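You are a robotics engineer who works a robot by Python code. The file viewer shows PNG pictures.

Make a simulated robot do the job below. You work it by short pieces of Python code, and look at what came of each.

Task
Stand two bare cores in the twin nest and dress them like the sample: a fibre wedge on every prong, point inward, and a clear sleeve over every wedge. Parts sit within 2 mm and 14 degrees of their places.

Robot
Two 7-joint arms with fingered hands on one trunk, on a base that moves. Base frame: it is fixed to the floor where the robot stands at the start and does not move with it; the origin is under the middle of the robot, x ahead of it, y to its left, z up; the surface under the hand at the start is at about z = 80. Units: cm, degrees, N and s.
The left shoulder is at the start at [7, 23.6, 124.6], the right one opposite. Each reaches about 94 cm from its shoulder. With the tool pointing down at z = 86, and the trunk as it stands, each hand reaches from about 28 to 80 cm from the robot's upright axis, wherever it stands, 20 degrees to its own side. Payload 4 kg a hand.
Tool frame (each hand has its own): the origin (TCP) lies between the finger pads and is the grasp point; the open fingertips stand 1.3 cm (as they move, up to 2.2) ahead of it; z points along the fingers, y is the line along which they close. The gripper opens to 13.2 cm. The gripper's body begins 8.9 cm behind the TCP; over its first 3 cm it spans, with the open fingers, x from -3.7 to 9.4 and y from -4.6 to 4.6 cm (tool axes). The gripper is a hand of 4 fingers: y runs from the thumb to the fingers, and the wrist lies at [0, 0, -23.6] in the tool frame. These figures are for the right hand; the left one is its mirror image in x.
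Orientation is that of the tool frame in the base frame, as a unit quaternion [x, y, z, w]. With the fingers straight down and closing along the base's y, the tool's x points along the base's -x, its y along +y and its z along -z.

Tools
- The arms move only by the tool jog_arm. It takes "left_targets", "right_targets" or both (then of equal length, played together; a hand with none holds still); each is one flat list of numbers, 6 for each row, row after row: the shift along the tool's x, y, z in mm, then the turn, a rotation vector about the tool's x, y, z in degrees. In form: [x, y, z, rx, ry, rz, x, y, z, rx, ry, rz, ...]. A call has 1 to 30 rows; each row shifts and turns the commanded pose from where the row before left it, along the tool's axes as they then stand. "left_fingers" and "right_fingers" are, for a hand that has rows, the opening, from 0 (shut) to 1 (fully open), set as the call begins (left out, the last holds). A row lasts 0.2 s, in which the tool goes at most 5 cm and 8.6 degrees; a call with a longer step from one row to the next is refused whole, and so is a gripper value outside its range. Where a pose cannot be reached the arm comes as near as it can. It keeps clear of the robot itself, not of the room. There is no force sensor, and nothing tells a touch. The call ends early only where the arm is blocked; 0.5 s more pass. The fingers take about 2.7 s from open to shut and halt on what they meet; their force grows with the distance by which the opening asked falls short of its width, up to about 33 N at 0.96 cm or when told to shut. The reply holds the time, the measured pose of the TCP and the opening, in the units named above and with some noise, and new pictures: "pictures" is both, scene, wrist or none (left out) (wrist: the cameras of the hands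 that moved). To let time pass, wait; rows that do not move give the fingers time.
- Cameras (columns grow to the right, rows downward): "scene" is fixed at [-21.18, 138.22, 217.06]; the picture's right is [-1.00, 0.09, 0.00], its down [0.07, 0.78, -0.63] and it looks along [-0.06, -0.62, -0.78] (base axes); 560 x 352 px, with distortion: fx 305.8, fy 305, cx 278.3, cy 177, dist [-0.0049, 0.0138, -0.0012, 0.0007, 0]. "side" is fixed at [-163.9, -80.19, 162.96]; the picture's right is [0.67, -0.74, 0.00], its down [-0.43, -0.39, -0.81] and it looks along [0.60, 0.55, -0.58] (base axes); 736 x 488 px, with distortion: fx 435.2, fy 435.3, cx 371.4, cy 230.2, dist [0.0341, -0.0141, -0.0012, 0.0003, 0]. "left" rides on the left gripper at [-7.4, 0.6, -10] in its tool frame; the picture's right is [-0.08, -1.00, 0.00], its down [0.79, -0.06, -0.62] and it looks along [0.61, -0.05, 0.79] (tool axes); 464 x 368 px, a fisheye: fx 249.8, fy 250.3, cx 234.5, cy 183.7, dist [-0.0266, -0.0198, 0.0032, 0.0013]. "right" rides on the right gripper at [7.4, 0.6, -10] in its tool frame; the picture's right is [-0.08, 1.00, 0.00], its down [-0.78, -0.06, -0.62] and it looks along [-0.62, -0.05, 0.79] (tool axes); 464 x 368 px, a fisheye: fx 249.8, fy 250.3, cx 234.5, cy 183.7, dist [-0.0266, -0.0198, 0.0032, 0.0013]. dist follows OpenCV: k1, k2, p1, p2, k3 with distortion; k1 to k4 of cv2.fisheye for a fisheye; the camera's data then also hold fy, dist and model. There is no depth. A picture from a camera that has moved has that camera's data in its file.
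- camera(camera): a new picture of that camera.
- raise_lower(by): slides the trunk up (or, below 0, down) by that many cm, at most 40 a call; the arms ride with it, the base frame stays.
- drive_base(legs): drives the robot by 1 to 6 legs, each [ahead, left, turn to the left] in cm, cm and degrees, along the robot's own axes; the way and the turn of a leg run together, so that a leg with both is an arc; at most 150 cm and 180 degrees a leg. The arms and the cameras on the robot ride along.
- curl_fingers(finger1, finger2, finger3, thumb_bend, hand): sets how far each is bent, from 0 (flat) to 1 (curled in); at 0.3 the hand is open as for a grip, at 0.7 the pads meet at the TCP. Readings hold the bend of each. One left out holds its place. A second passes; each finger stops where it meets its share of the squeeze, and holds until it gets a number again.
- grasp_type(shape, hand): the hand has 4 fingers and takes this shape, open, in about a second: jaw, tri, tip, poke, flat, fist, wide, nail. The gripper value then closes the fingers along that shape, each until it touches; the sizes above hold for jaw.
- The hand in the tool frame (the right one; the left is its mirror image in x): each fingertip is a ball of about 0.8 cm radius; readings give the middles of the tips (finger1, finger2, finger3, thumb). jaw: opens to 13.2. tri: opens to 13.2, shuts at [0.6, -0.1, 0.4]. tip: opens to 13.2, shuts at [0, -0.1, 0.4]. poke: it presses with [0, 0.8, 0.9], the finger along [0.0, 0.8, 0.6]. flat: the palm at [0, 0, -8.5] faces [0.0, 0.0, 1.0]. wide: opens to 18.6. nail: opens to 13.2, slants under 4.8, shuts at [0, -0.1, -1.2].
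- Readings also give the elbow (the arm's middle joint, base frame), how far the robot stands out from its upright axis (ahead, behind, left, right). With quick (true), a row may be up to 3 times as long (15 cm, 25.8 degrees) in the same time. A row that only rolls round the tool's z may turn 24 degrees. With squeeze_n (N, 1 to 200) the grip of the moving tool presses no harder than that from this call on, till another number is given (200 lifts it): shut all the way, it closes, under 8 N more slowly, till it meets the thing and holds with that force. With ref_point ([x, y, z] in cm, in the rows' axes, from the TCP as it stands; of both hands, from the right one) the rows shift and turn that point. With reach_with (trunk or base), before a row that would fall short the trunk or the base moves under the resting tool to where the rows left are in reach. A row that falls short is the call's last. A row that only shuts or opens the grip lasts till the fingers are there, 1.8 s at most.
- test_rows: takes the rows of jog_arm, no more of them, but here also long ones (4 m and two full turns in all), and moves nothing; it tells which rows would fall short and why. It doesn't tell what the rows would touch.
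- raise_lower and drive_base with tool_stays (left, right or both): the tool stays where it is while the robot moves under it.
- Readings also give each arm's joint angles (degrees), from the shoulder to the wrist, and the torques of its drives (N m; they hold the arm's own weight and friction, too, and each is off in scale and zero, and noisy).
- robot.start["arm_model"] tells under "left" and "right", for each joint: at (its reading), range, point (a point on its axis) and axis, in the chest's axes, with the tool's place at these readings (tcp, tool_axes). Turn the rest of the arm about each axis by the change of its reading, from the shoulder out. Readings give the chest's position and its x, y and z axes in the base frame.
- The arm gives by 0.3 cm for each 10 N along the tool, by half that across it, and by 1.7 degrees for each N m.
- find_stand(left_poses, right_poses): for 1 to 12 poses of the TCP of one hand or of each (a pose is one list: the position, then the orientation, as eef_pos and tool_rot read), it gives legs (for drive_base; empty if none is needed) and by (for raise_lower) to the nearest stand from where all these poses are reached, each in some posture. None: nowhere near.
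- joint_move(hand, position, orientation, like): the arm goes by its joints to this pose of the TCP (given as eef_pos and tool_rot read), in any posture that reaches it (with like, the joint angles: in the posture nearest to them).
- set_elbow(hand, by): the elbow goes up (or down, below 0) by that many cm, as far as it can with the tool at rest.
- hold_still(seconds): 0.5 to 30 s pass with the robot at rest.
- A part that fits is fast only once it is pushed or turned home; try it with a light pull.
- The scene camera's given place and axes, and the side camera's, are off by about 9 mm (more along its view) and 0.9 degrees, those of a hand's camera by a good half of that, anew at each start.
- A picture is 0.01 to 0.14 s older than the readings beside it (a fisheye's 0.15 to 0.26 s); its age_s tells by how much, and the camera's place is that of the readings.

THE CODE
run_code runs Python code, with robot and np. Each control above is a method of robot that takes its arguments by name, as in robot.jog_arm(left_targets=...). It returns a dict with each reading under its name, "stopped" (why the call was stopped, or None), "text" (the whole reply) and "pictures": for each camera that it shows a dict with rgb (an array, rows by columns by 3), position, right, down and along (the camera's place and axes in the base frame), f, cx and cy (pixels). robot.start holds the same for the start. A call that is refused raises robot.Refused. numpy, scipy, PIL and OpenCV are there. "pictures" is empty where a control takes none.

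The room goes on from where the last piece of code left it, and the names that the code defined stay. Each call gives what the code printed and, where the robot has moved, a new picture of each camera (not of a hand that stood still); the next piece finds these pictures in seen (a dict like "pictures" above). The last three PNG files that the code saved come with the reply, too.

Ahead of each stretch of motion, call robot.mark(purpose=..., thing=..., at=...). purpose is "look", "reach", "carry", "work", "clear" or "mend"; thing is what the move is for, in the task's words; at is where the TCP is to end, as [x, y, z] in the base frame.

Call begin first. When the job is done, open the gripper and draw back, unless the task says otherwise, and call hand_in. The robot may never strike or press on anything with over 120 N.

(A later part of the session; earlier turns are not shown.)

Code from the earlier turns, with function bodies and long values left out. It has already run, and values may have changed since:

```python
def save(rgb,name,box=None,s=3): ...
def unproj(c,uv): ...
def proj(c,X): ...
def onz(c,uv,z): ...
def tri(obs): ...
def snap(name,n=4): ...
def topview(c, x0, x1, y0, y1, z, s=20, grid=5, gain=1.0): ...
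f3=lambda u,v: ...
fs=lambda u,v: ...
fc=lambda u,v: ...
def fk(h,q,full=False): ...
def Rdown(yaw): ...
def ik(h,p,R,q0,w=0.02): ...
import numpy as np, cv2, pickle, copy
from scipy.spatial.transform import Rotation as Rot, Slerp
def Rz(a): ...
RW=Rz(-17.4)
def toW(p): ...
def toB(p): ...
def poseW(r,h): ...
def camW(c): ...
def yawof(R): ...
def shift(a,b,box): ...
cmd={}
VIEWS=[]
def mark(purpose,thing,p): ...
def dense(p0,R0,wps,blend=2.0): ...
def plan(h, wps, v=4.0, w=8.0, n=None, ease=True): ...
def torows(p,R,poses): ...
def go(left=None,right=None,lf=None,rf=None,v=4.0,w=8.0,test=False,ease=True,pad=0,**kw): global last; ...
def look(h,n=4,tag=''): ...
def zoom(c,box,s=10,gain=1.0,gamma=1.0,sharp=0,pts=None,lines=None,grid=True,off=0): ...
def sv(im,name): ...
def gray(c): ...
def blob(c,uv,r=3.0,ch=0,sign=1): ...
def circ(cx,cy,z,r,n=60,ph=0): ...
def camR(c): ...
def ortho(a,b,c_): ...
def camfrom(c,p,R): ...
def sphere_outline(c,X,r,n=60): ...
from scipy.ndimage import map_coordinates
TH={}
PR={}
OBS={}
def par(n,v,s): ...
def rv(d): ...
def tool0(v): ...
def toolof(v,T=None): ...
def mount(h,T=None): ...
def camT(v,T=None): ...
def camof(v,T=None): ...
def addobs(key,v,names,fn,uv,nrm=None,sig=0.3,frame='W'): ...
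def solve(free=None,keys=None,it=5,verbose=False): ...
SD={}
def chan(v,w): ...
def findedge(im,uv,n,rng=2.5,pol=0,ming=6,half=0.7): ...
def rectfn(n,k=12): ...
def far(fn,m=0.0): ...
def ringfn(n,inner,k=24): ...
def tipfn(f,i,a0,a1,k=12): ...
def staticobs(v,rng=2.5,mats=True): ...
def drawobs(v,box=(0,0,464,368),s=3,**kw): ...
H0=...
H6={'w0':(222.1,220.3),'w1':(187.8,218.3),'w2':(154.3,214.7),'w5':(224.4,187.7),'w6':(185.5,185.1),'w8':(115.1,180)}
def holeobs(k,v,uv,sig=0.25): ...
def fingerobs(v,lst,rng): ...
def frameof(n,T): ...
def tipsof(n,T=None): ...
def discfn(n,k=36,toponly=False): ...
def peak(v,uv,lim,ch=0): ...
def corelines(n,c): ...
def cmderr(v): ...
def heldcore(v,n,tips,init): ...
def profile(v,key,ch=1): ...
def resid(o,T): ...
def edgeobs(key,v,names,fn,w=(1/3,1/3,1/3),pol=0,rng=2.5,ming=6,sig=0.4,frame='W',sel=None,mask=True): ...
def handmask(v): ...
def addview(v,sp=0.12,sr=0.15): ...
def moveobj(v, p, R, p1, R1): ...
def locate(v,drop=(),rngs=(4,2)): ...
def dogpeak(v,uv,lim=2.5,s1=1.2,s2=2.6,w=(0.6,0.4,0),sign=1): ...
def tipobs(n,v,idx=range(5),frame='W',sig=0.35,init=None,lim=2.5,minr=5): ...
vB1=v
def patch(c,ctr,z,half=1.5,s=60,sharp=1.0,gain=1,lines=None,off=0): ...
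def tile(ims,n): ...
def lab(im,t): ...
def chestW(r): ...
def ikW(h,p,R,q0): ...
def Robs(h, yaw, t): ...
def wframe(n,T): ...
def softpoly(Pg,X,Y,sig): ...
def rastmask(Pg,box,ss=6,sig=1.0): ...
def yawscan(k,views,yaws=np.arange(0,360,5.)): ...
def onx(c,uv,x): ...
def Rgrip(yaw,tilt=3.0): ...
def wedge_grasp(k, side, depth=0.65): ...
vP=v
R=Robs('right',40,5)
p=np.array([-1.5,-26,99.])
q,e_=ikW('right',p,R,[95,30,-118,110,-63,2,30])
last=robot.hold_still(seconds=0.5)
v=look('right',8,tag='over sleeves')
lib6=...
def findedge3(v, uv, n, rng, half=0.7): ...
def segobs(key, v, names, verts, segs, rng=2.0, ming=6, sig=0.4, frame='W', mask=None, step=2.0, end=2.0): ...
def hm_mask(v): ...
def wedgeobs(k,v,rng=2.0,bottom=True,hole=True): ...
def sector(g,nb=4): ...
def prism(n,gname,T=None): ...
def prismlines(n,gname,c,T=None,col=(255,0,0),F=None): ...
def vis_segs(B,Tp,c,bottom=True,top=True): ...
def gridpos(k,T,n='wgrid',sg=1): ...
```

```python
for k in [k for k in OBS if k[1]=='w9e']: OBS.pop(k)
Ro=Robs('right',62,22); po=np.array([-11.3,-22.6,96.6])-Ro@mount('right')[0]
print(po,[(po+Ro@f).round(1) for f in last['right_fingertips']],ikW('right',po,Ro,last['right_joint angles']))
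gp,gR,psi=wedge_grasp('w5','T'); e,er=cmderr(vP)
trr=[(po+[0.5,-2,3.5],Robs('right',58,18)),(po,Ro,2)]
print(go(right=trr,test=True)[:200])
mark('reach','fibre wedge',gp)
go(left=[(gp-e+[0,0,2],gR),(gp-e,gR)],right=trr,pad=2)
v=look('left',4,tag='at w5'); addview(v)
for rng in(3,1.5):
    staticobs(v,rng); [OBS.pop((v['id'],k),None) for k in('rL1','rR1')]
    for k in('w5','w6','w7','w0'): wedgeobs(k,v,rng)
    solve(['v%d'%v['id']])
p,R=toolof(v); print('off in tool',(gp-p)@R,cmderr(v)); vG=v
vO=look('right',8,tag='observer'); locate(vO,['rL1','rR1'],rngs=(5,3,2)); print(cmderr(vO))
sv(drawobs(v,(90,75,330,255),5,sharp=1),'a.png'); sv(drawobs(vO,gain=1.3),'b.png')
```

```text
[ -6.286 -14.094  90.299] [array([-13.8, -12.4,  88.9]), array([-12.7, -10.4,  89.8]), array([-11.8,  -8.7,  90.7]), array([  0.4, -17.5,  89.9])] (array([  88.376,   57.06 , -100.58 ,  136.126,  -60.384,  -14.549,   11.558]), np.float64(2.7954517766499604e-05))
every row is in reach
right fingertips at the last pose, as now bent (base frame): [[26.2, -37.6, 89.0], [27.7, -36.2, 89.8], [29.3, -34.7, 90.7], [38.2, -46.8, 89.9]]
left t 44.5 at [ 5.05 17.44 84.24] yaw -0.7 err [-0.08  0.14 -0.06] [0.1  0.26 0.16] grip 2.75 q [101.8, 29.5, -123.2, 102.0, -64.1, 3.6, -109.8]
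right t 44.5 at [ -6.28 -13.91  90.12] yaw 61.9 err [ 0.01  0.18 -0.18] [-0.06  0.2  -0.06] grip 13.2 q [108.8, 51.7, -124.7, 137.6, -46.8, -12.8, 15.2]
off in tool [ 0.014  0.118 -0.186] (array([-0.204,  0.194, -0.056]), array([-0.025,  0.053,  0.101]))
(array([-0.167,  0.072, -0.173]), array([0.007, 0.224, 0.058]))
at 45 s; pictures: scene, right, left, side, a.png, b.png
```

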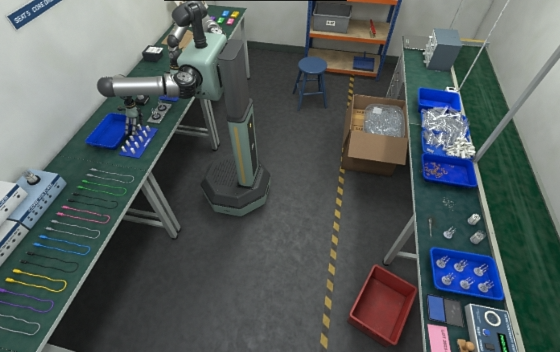

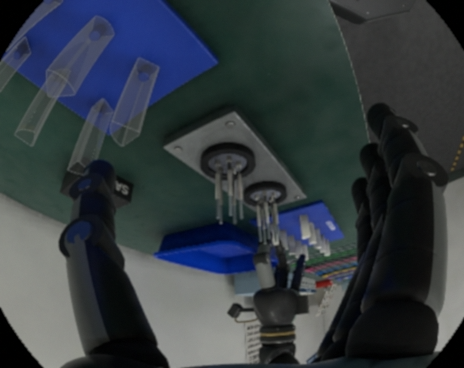

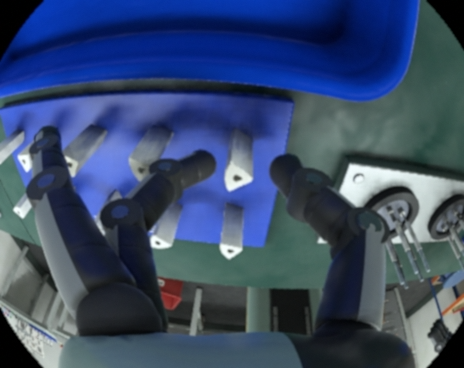

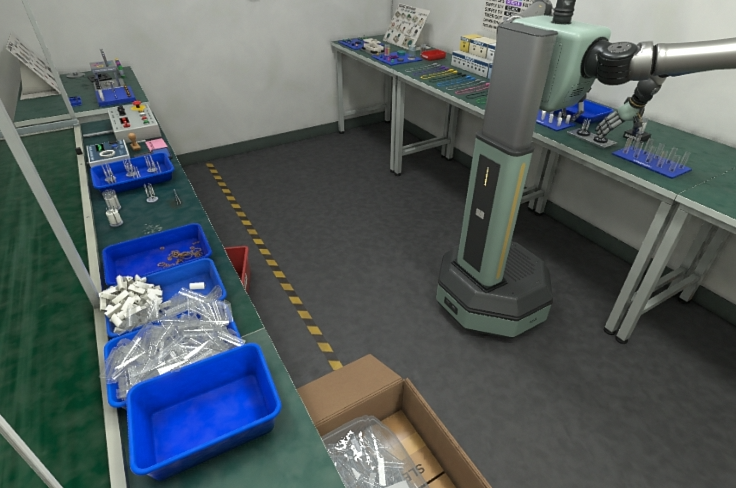

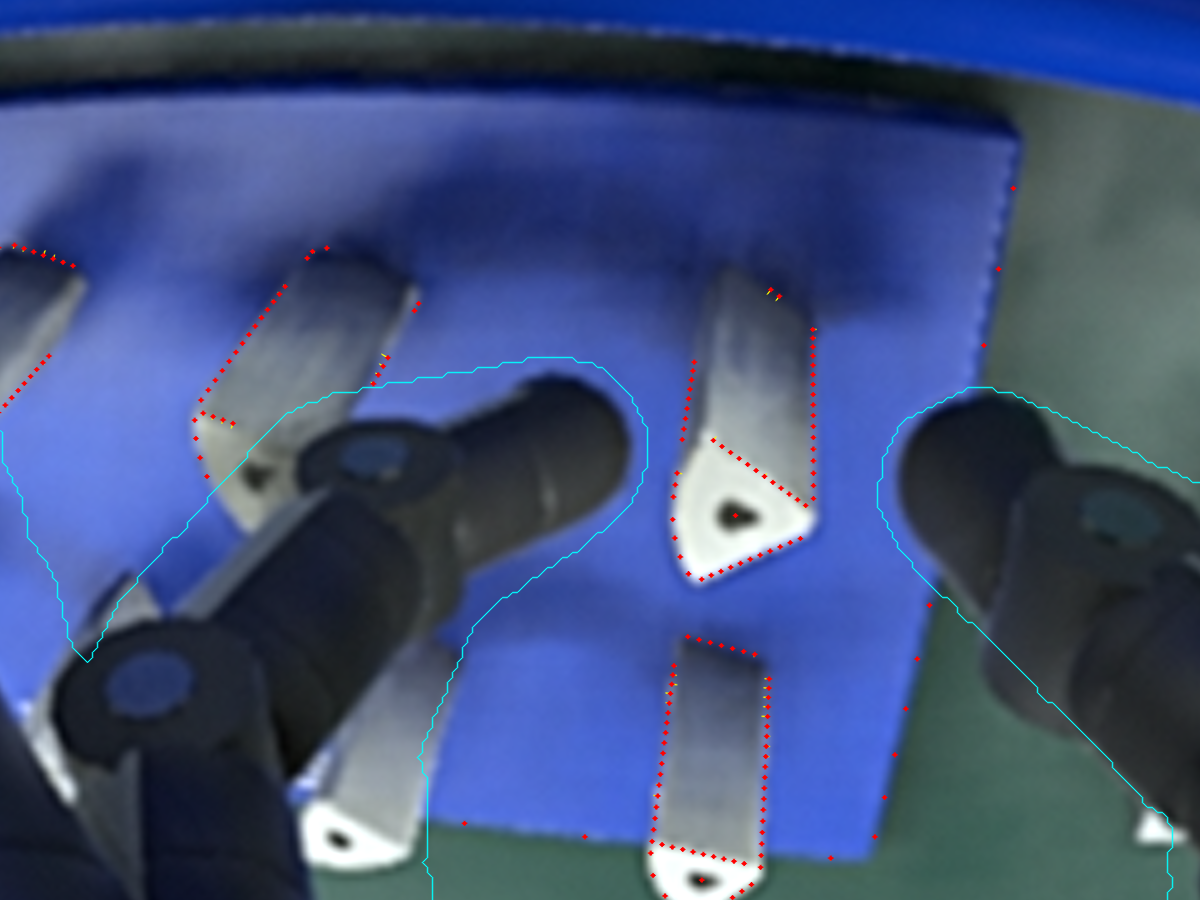

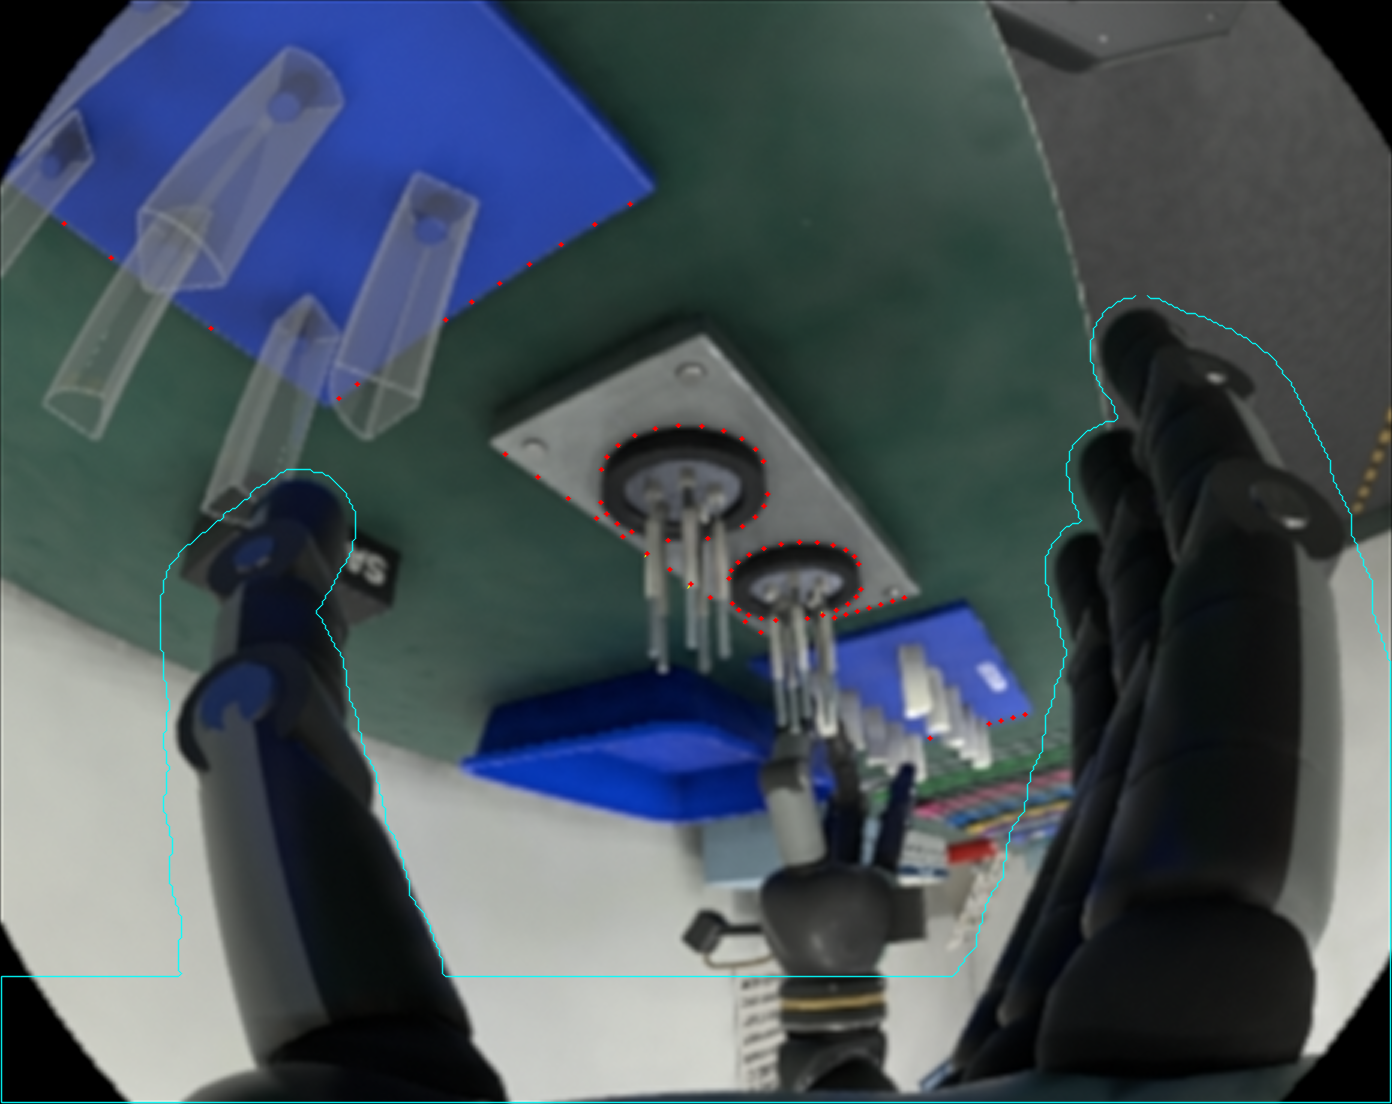

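```python
p0,R0=cmd['left']
go(left=[(p0+R0@[0,0.08,-0.15],R0)],lf=0.05,squeeze_n=6,pad=5)
print(last['left_fingertips'],last['left_bend'])
v=look('left',4,tag='grip w5'); addview(v)
for rng in(3,1.5):
    staticobs(v,rng); [OBS.pop((v['id'],k),None) for k in('rL1','rR1')]
    for k in('w6','w7','w0'): wedgeobs(k,v,rng)
    solve(['v%d'%v['id']])
print(cmderr(v)); vG2=v
sv(zoom(v,(195,115,290,205),10,sharp=1,lines=prismlines('w5','wg',camof(v))),'a.png')
```

```text
left t 46.2 at [ 5.03 17.52 84.38] yaw -0.7 err [-0.1   0.15 -0.08] [0.1  0.26 0.16] grip 1.15 q [102.0, 29.6, -123.1, 102.2, -64.3, 3.7, -109.8]
[[-2.26, 9.05, -0.18], [0.05, 1.05, 0.39], [2.38, 8.95, -0.24], [0.02, -1.49, 0.25]] [0.14, 0.69, 0.15, 0.66]
(array([-0.191,  0.176, -0.042]), array([0.028, 0.2  , 0.07 ]))
at 46 s; pictures: scene, left, side, a.png
```

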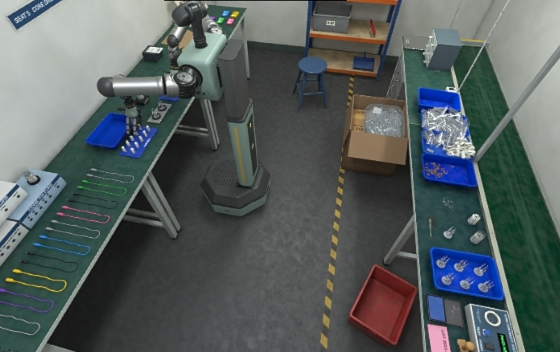

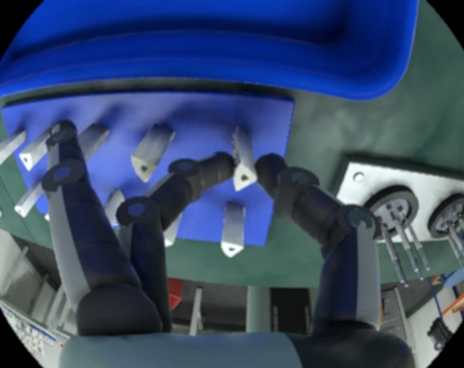

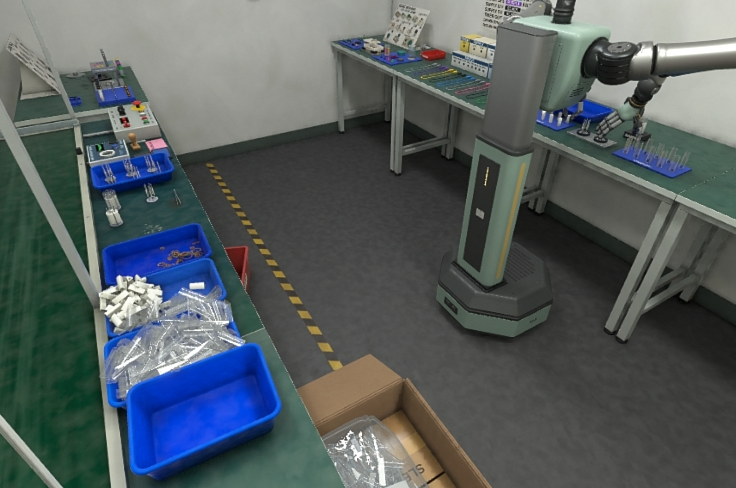

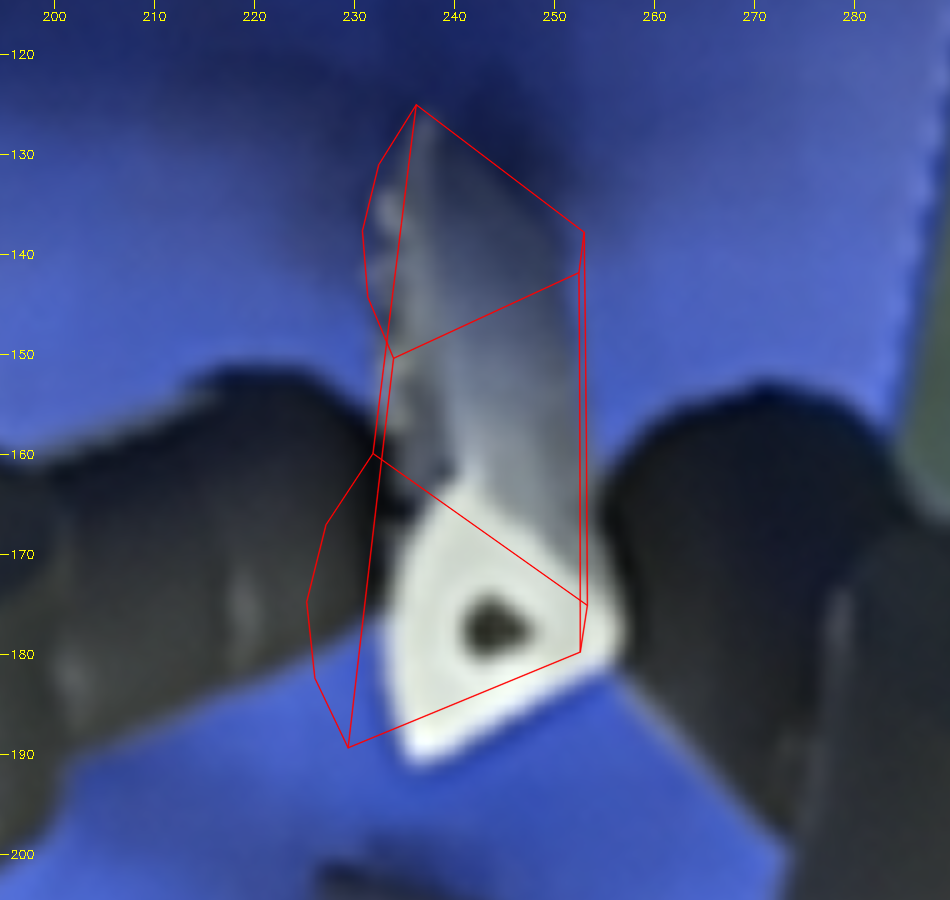

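```python
lib7=r'''
FL=np.diag([-1.,1,-1])
def heldframe(n,vh,T=None):
    T=T or TH; pt,Rt=toolof(vh,T); p,R=frameof(n,T); U=Rt@FL; return pt+U@p,U@R
def heldprism(n,g,vh,T=None):
    T=T or TH; p,R=heldframe(n,vh,T); G=T[g]; V=np.c_[sector(G),np.zeros(7)]
    return p+V@R.T,p+(V+[0,0,G[4]])@R.T
def toheld(p,R,vh):
    pt,Rt=toolof(vh); U=Rt@FL; q=(p-pt)@U; M=U.T@R; z=M[:,2]; ax=np.cross([0,0,1],z); s=np.linalg.norm(ax)
    t=ax/max(s,1e-12)*np.degrees(np.arcsin(s)); Z=rv(t).T@M
    return np.r_[q,t[:2],np.degrees(np.arctan2(Z[1,0],Z[0,0]))]
def fingers_mask(vh,ext=0.08):
    # points of a held part that the holding hand's pinch hides from camera c
    def f(X,uv,c):
        pt,Rt=toolof(vh); ft=np.array(vh['read'][vh['hand']+'_fingertips']); hid=np.zeros(len(X),bool)
        d=X-c['position']; D=np.linalg.norm(d,axis=1); d=d/D[:,None]
        for i,off,r in((1,(0,1.5,-1.55),0.8),(3,(0,-1.0,-1.9),0.92)):
            for u in np.linspace(0,1,6):
                s=pt+Rt@(ft[i]+u*np.array(off))-c['position']; t=d@s
                hid|=(np.linalg.norm(s-d*t[:,None],axis=1)<r+ext+0.3*u)&(t<D+0.4)
        if c['hand']!=vh['hand']: hid|=hm_mask(c)(X,uv,c)
        return hid
    return f
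def heldobs(n,g,vh,v,rng=2.0,ming=5,hole=True,top=True,sig=0.4):
    c=camof(v); B,Tp=heldprism(n,g,vh); nm=[n,g]+(['v%d'%vh['id']] if v is not vh else [])
    segs=vis_segs(B,Tp,c,top=top); verts=lambda T:np.vstack(heldprism(n,g,vh,T))
    tops=[s for s in segs if min(s)>=7]; rest=[s for s in segs if min(s)<7]
    k=segobs(n+'s',v,nm,verts,rest,rng,ming,sig,mask=fingers_mask(vh),step=1.5)
    if tops: k+=segobs(n+'t',v,nm,verts,tops,rng,ming,sig,mask=None if v is vh else fingers_mask(vh),step=1.5)
    if hole and v is vh:
        def hf(T,c):
            p,R=heldframe(n,vh,T); return (p+R@[T['ho'][0],0,T[g][4]])[None]
        q,z,ok=dogpeak(v,proj(c,hf(TH,c))[0],max(rng,2),2.2,4.4,sign=-1)
        if ok and z>3: addobs(n+'h',v,nm+['ho'],hf,[q],None,0.25)
    return k
def heldlines(n,g,vh,v,col=(255,0,0)):
    c=camof(v); B,Tp=heldprism(n,g,vh); V=np.vstack([B,Tp])
    return [(proj(c,np.linspace(V[i],V[j],5)),col) for i,j in vis_segs(B,Tp,c)]
def drop(prefix):
    for k in [k for k in OBS if k[1].startswith(prefix)]: OBS.pop(k)
'''
exec(lib7)
v=vG2; p,R=wframe('w5',TH); q=toheld(p,R,v); print(q)
par('ih',q,[.3,.3,.1,6,6,10]); TH['ih'][3]+=4.5
for rng in(4,2.5,1.5):
    heldobs('ih','wg',v,v,rng); solve(['ih'])
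print(TH['ih'],SD['ih'],heldframe('ih',v))
sv(drawobs(v,(195,115,290,205),10,sharp=1),'a.png')
```

```text
[ -0.014  -0.085  -3.727  -3.025  -0.201 -90.065]
[ -0.361  -0.149  -4.138   1.766  -0.554 -91.296] [0.032 0.009 0.052 0.175 0.307 0.404] (array([ 4.562, 17.615, 80.275]), array([[-0.036,  0.999, -0.007],
       [-0.996, -0.036, -0.083],
       [-0.084,  0.004,  0.996]]))
at 46 s; pictures: a.png
```

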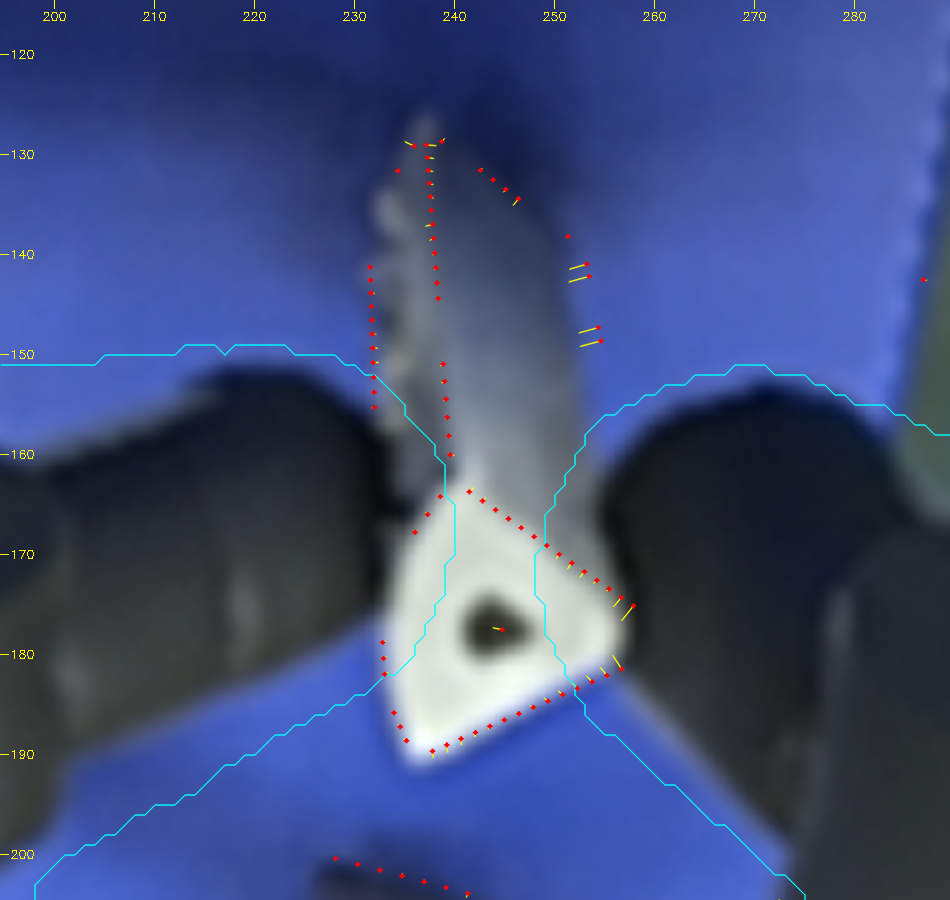

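```python
drop('ih')
p0,R0=cmd['left']
mark('carry','fibre wedge',np.r_[tipsof('nR')[1][:2],92.3])
go(left=[(p0+[0,0,2.4],R0,1.0),(np.r_[p0[:2]+[0,-0.5],90],R0,2.5),(np.r_[3.5,14.5,93.2],R0,3)],pad=2)
print(last['left_fingertips'],last['left_bend'])
v=look('left',6,tag='lifted w5'); locate(v,['rL1','rR1']); vL=v
sv(zoom(v,(195,115,290,205),10,sharp=1),'a.png')
o=look('right',4); sv(zoom(o,(200,190,330,330),7,sharp=1)[::-1,::-1].copy(),'b.png')
```

```text
left t 48.3 at [ 3.39 14.62 93.05] yaw -0.7 err [-0.11  0.12 -0.15] [0.1  0.26 0.16] grip 1.04 q [110.8, 28.9, -117.7, 109.3, -70.8, 10.9, -102.7]
[[-2.3, 8.7, -0.07], [0.01, 1.02, 0.52], [2.29, 8.58, -0.13], [0.02, -1.49, 0.25]] [0.18, 0.68, 0.18, 0.66]
at 48 s; pictures: scene, left, side, a.png, b.png
```

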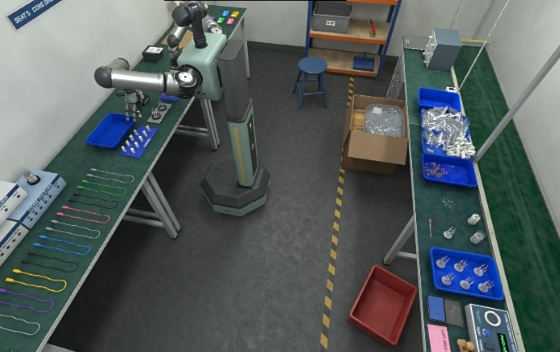

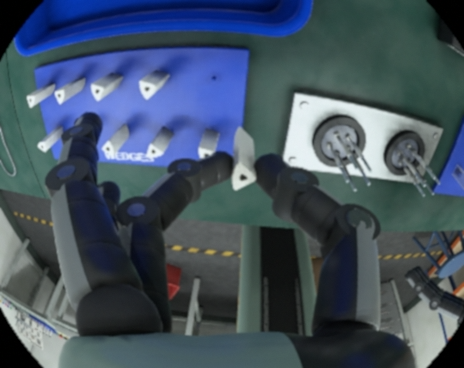

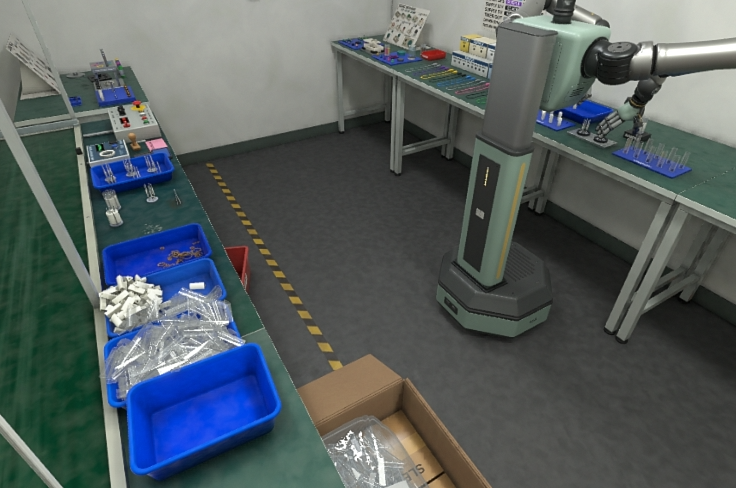

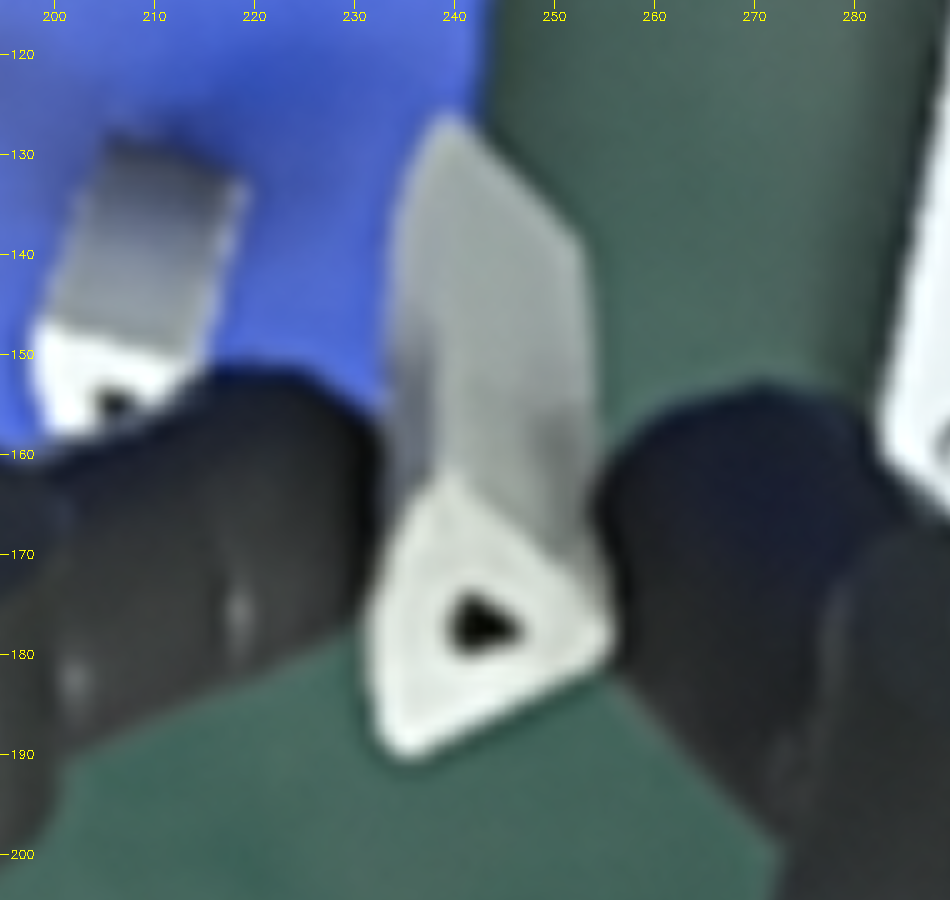

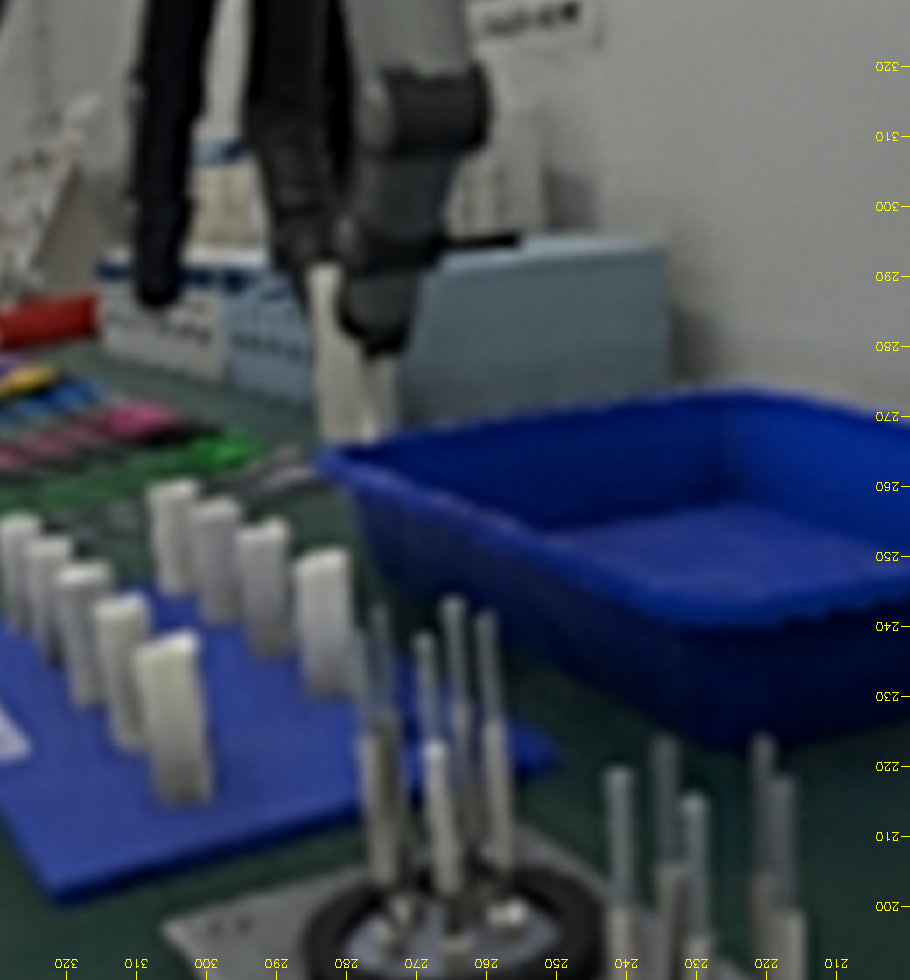

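```python
par('sq',[0.87,1.0,0.87],[.1,.03,.1])
def heldprism(n,g,vh,T=None):
    T=T or TH; p,R=heldframe(n,vh,T); G=T[g]; V=np.c_[sector(G),np.zeros(7)]; s=T['sq']; m=(G[0]-G[3])/2
    Vb=V.copy(); Vt=V.copy(); Vb[:,0]=m+(V[:,0]-m)*s[2]; Vt[:,0]=m+(V[:,0]-m)*s[0]; Vb[:,1]*=s[1]; Vt[:,1]*=s[1]; Vt[:,2]=G[4]
    return p+Vb@R.T,p+Vt@R.T
def heldobs(n,g,vh,v,rng=2.0,ming=5,hole=True,top=True,sig=0.4):
    c=camof(v); B,Tp=heldprism(n,g,vh); nm=[n,g,'sq']+(['v%d'%vh['id']] if v is not vh else [])
    segs=vis_segs(B,Tp,c,top=top); verts=lambda T:np.vstack(heldprism(n,g,vh,T))
    tops=[s for s in segs if min(s)>=7]; rest=[s for s in segs if min(s)<7]
    k=segobs(n+'s',v,nm,verts,rest,rng,ming,sig,mask=fingers_mask(vh),step=1.5)
    if tops: k+=segobs(n+'t',v,nm,verts,tops,rng,ming,sig,mask=None if v is vh else fingers_mask(vh),step=1.5)
    if hole and v is vh:
        def hf(T,c):
            p,R=heldframe(n,vh,T); return (p+R@[T['ho'][0],0,T[g][4]])[None]
        q,z,ok=dogpeak(v,proj(c,hf(TH,c))[0],max(rng,2),2.2,4.4,sign=-1)
        if ok and z>3: addobs(n+'h',v,nm+['ho'],hf,[q],None,0.25)
    return k
v=vL; par('ih',[0,-0.2,-3.73,0,0,-90],[.3,.3,.15,6,6,10])
for rng in(4,2.5,1.5):
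    heldobs('ih','wg',v,v,rng); solve(['ih','sq'])
print(TH['ih'],SD['ih'],TH['sq'],SD['sq'])
sv(drawobs(v,(205,115,280,200),11,sharp=1),'a.png')
c=camof(vO); sv(zoom(vO,(200,150,290,255),10,sharp=1,gain=1.5,pts=proj(c,np.vstack([tipsof('nR'),tipsof('nL')]))),'b.png')
```

```text
[ -0.06   -0.165  -3.743  -0.816  -0.282 -91.256] [0.068 0.012 0.121 0.172 0.422 0.397] [0.867 1.004 0.854] [0.017 0.018 0.013]
at 48 s; pictures: a.png, b.png
```

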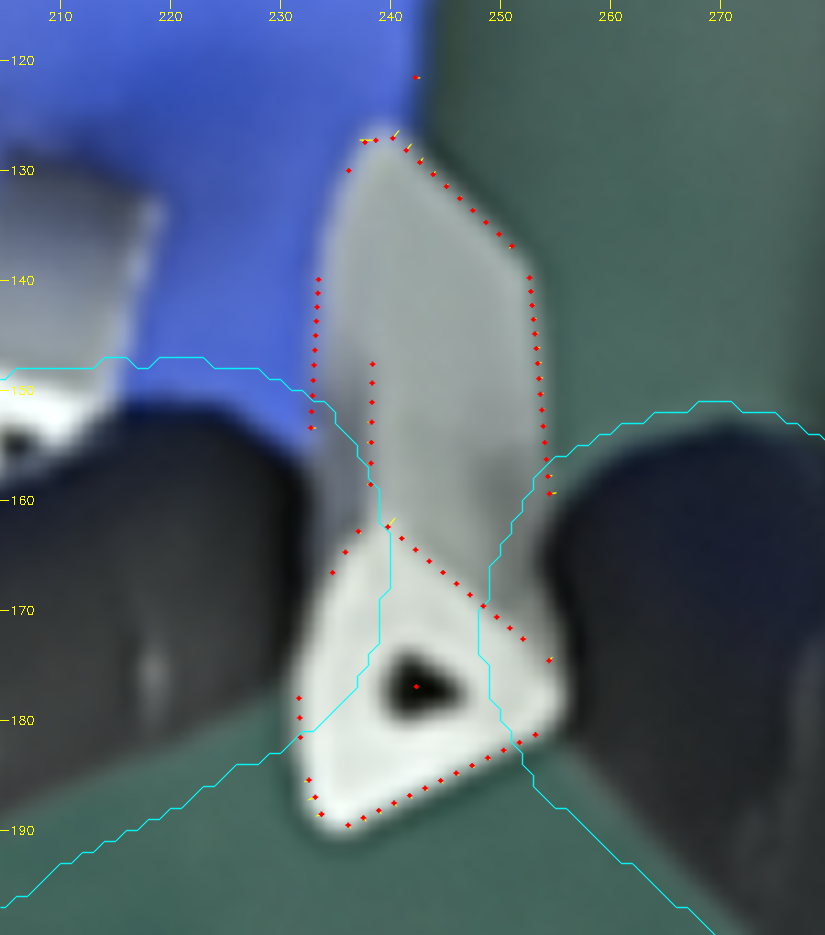

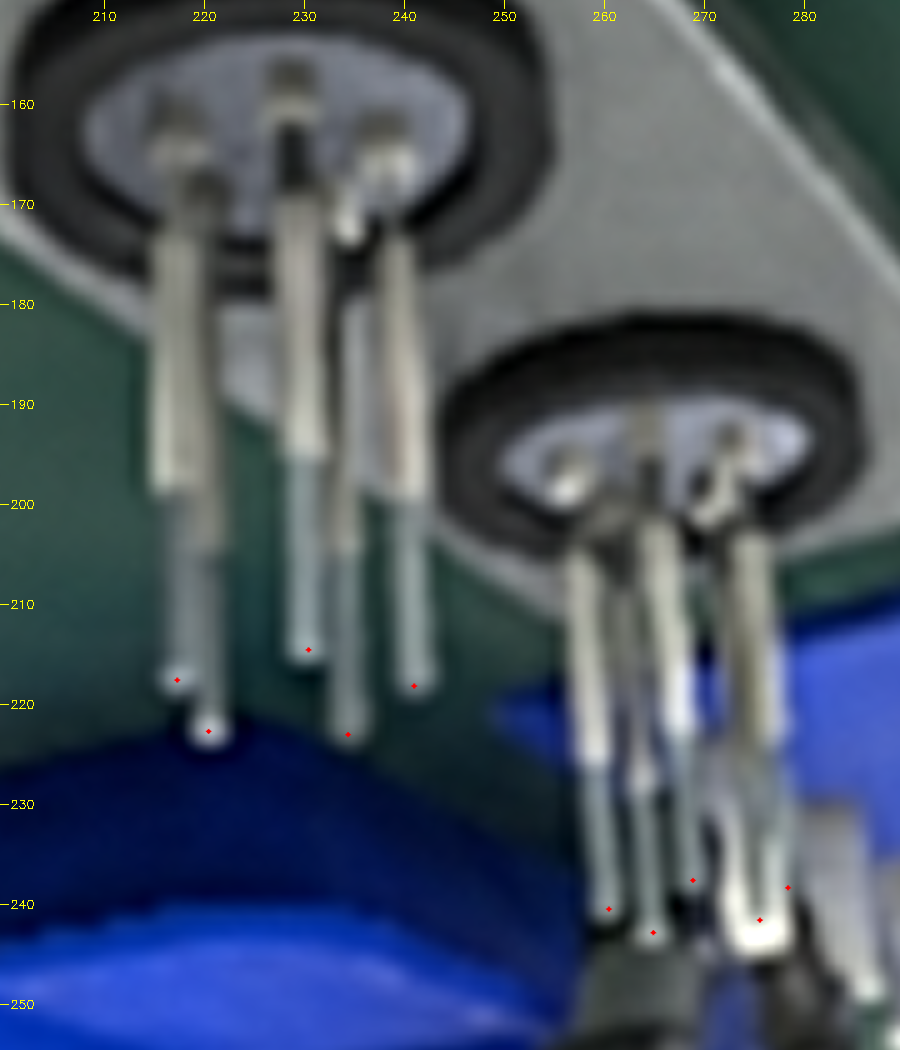

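```python
def heldprism(n,g,vh,T=None):
    T=T or TH; p,R=heldframe(n,vh,T); G=T[g]; V=np.c_[sector(G),np.zeros(7)]; m=(G[0]-G[3])/2
    V[:,0]=m+(V[:,0]-m)*T['sq'][0]
    return p+V@R.T,p+(V+[0,0,G[4]])@R.T
par('sq',[0.86],[.05])
heldobs('ih','wg',vL,vL,1.5); solve(['ih','sq']); print(TH['ih'],TH['sq'])
def wtarget(core,i,h): return tipsof(core)[i]+[0,0,h],Rz(TH[core][5]+72*i+180)
def rough(v):   # view whose cmd/tool offset is replaced by the one known at the nest
    return v
p,R=heldframe('ih',vL); tp,tR=moveobj(vL,p,R,*wtarget('nR',1,0.55)); print(tp,yawof(tR),cmderr(vL))
mark('carry','fibre wedge',tp)
go(left=[(tp+[0.3,1.5,1.0],tR,3.5),(tp,tR,1.2)],pad=2)
v=look('left',4,tag='hover R1'); locate(v,['rL1','rR1']); o=look('right',4,tag='obs hover R1'); locate(o,['rL1','rR1']); vh,oh=v,o
print(cmderr(v))
def both(v,o,n='ih',g='wg',core='nR',name='a.png',ov=True,s=8,ctr=None):
    c=camof(o); X=tipsof(core).mean(0) if ctr is None else ctr; u=proj(c,X).round().astype(int)
    A=zoom(v,(195,95,290,215),s,sharp=1,lines=heldlines(n,g,v,v) if ov else None,pts=proj(camof(v),tipsof(core)) if ov else None)
    B=zoom(o,(u[0]-35,u[1]-65,u[0]+35,u[1]+55),s,sharp=1,gain=1.5,lines=heldlines(n,g,v,o) if ov else None,pts=proj(c,tipsof(core)) if ov else None,grid=False)[::-1,::-1]
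    sv(tile([A,B],2)[:,:A.shape[1]+B.shape[1]+2],name)
both(v,o); both(v,o,name='b.png',ov=False)
```

```text
[ -0.043  -0.164  -3.704  -0.877  -0.102 -91.247] [0.858]
[ 0.525 -3.191 92.312] -3.4808588120376087 (array([-0.244,  0.126, -0.143]), array([0.005, 0.113, 0.104]))
left t 50.4 at [ 0.33 -3.07 92.13] yaw -3.5 err [-0.19  0.12 -0.18] [ 0.18 -0.03  0.01] grip 0.92 q [105.4, 5.3, -110.4, 99.4, -69.9, 11.9, -89.7]
(array([-0.257,  0.107, -0.169]), array([ 0.163, -0.027,  0.008]))
at 50 s; pictures: scene, left, side, a.png, b.png
```

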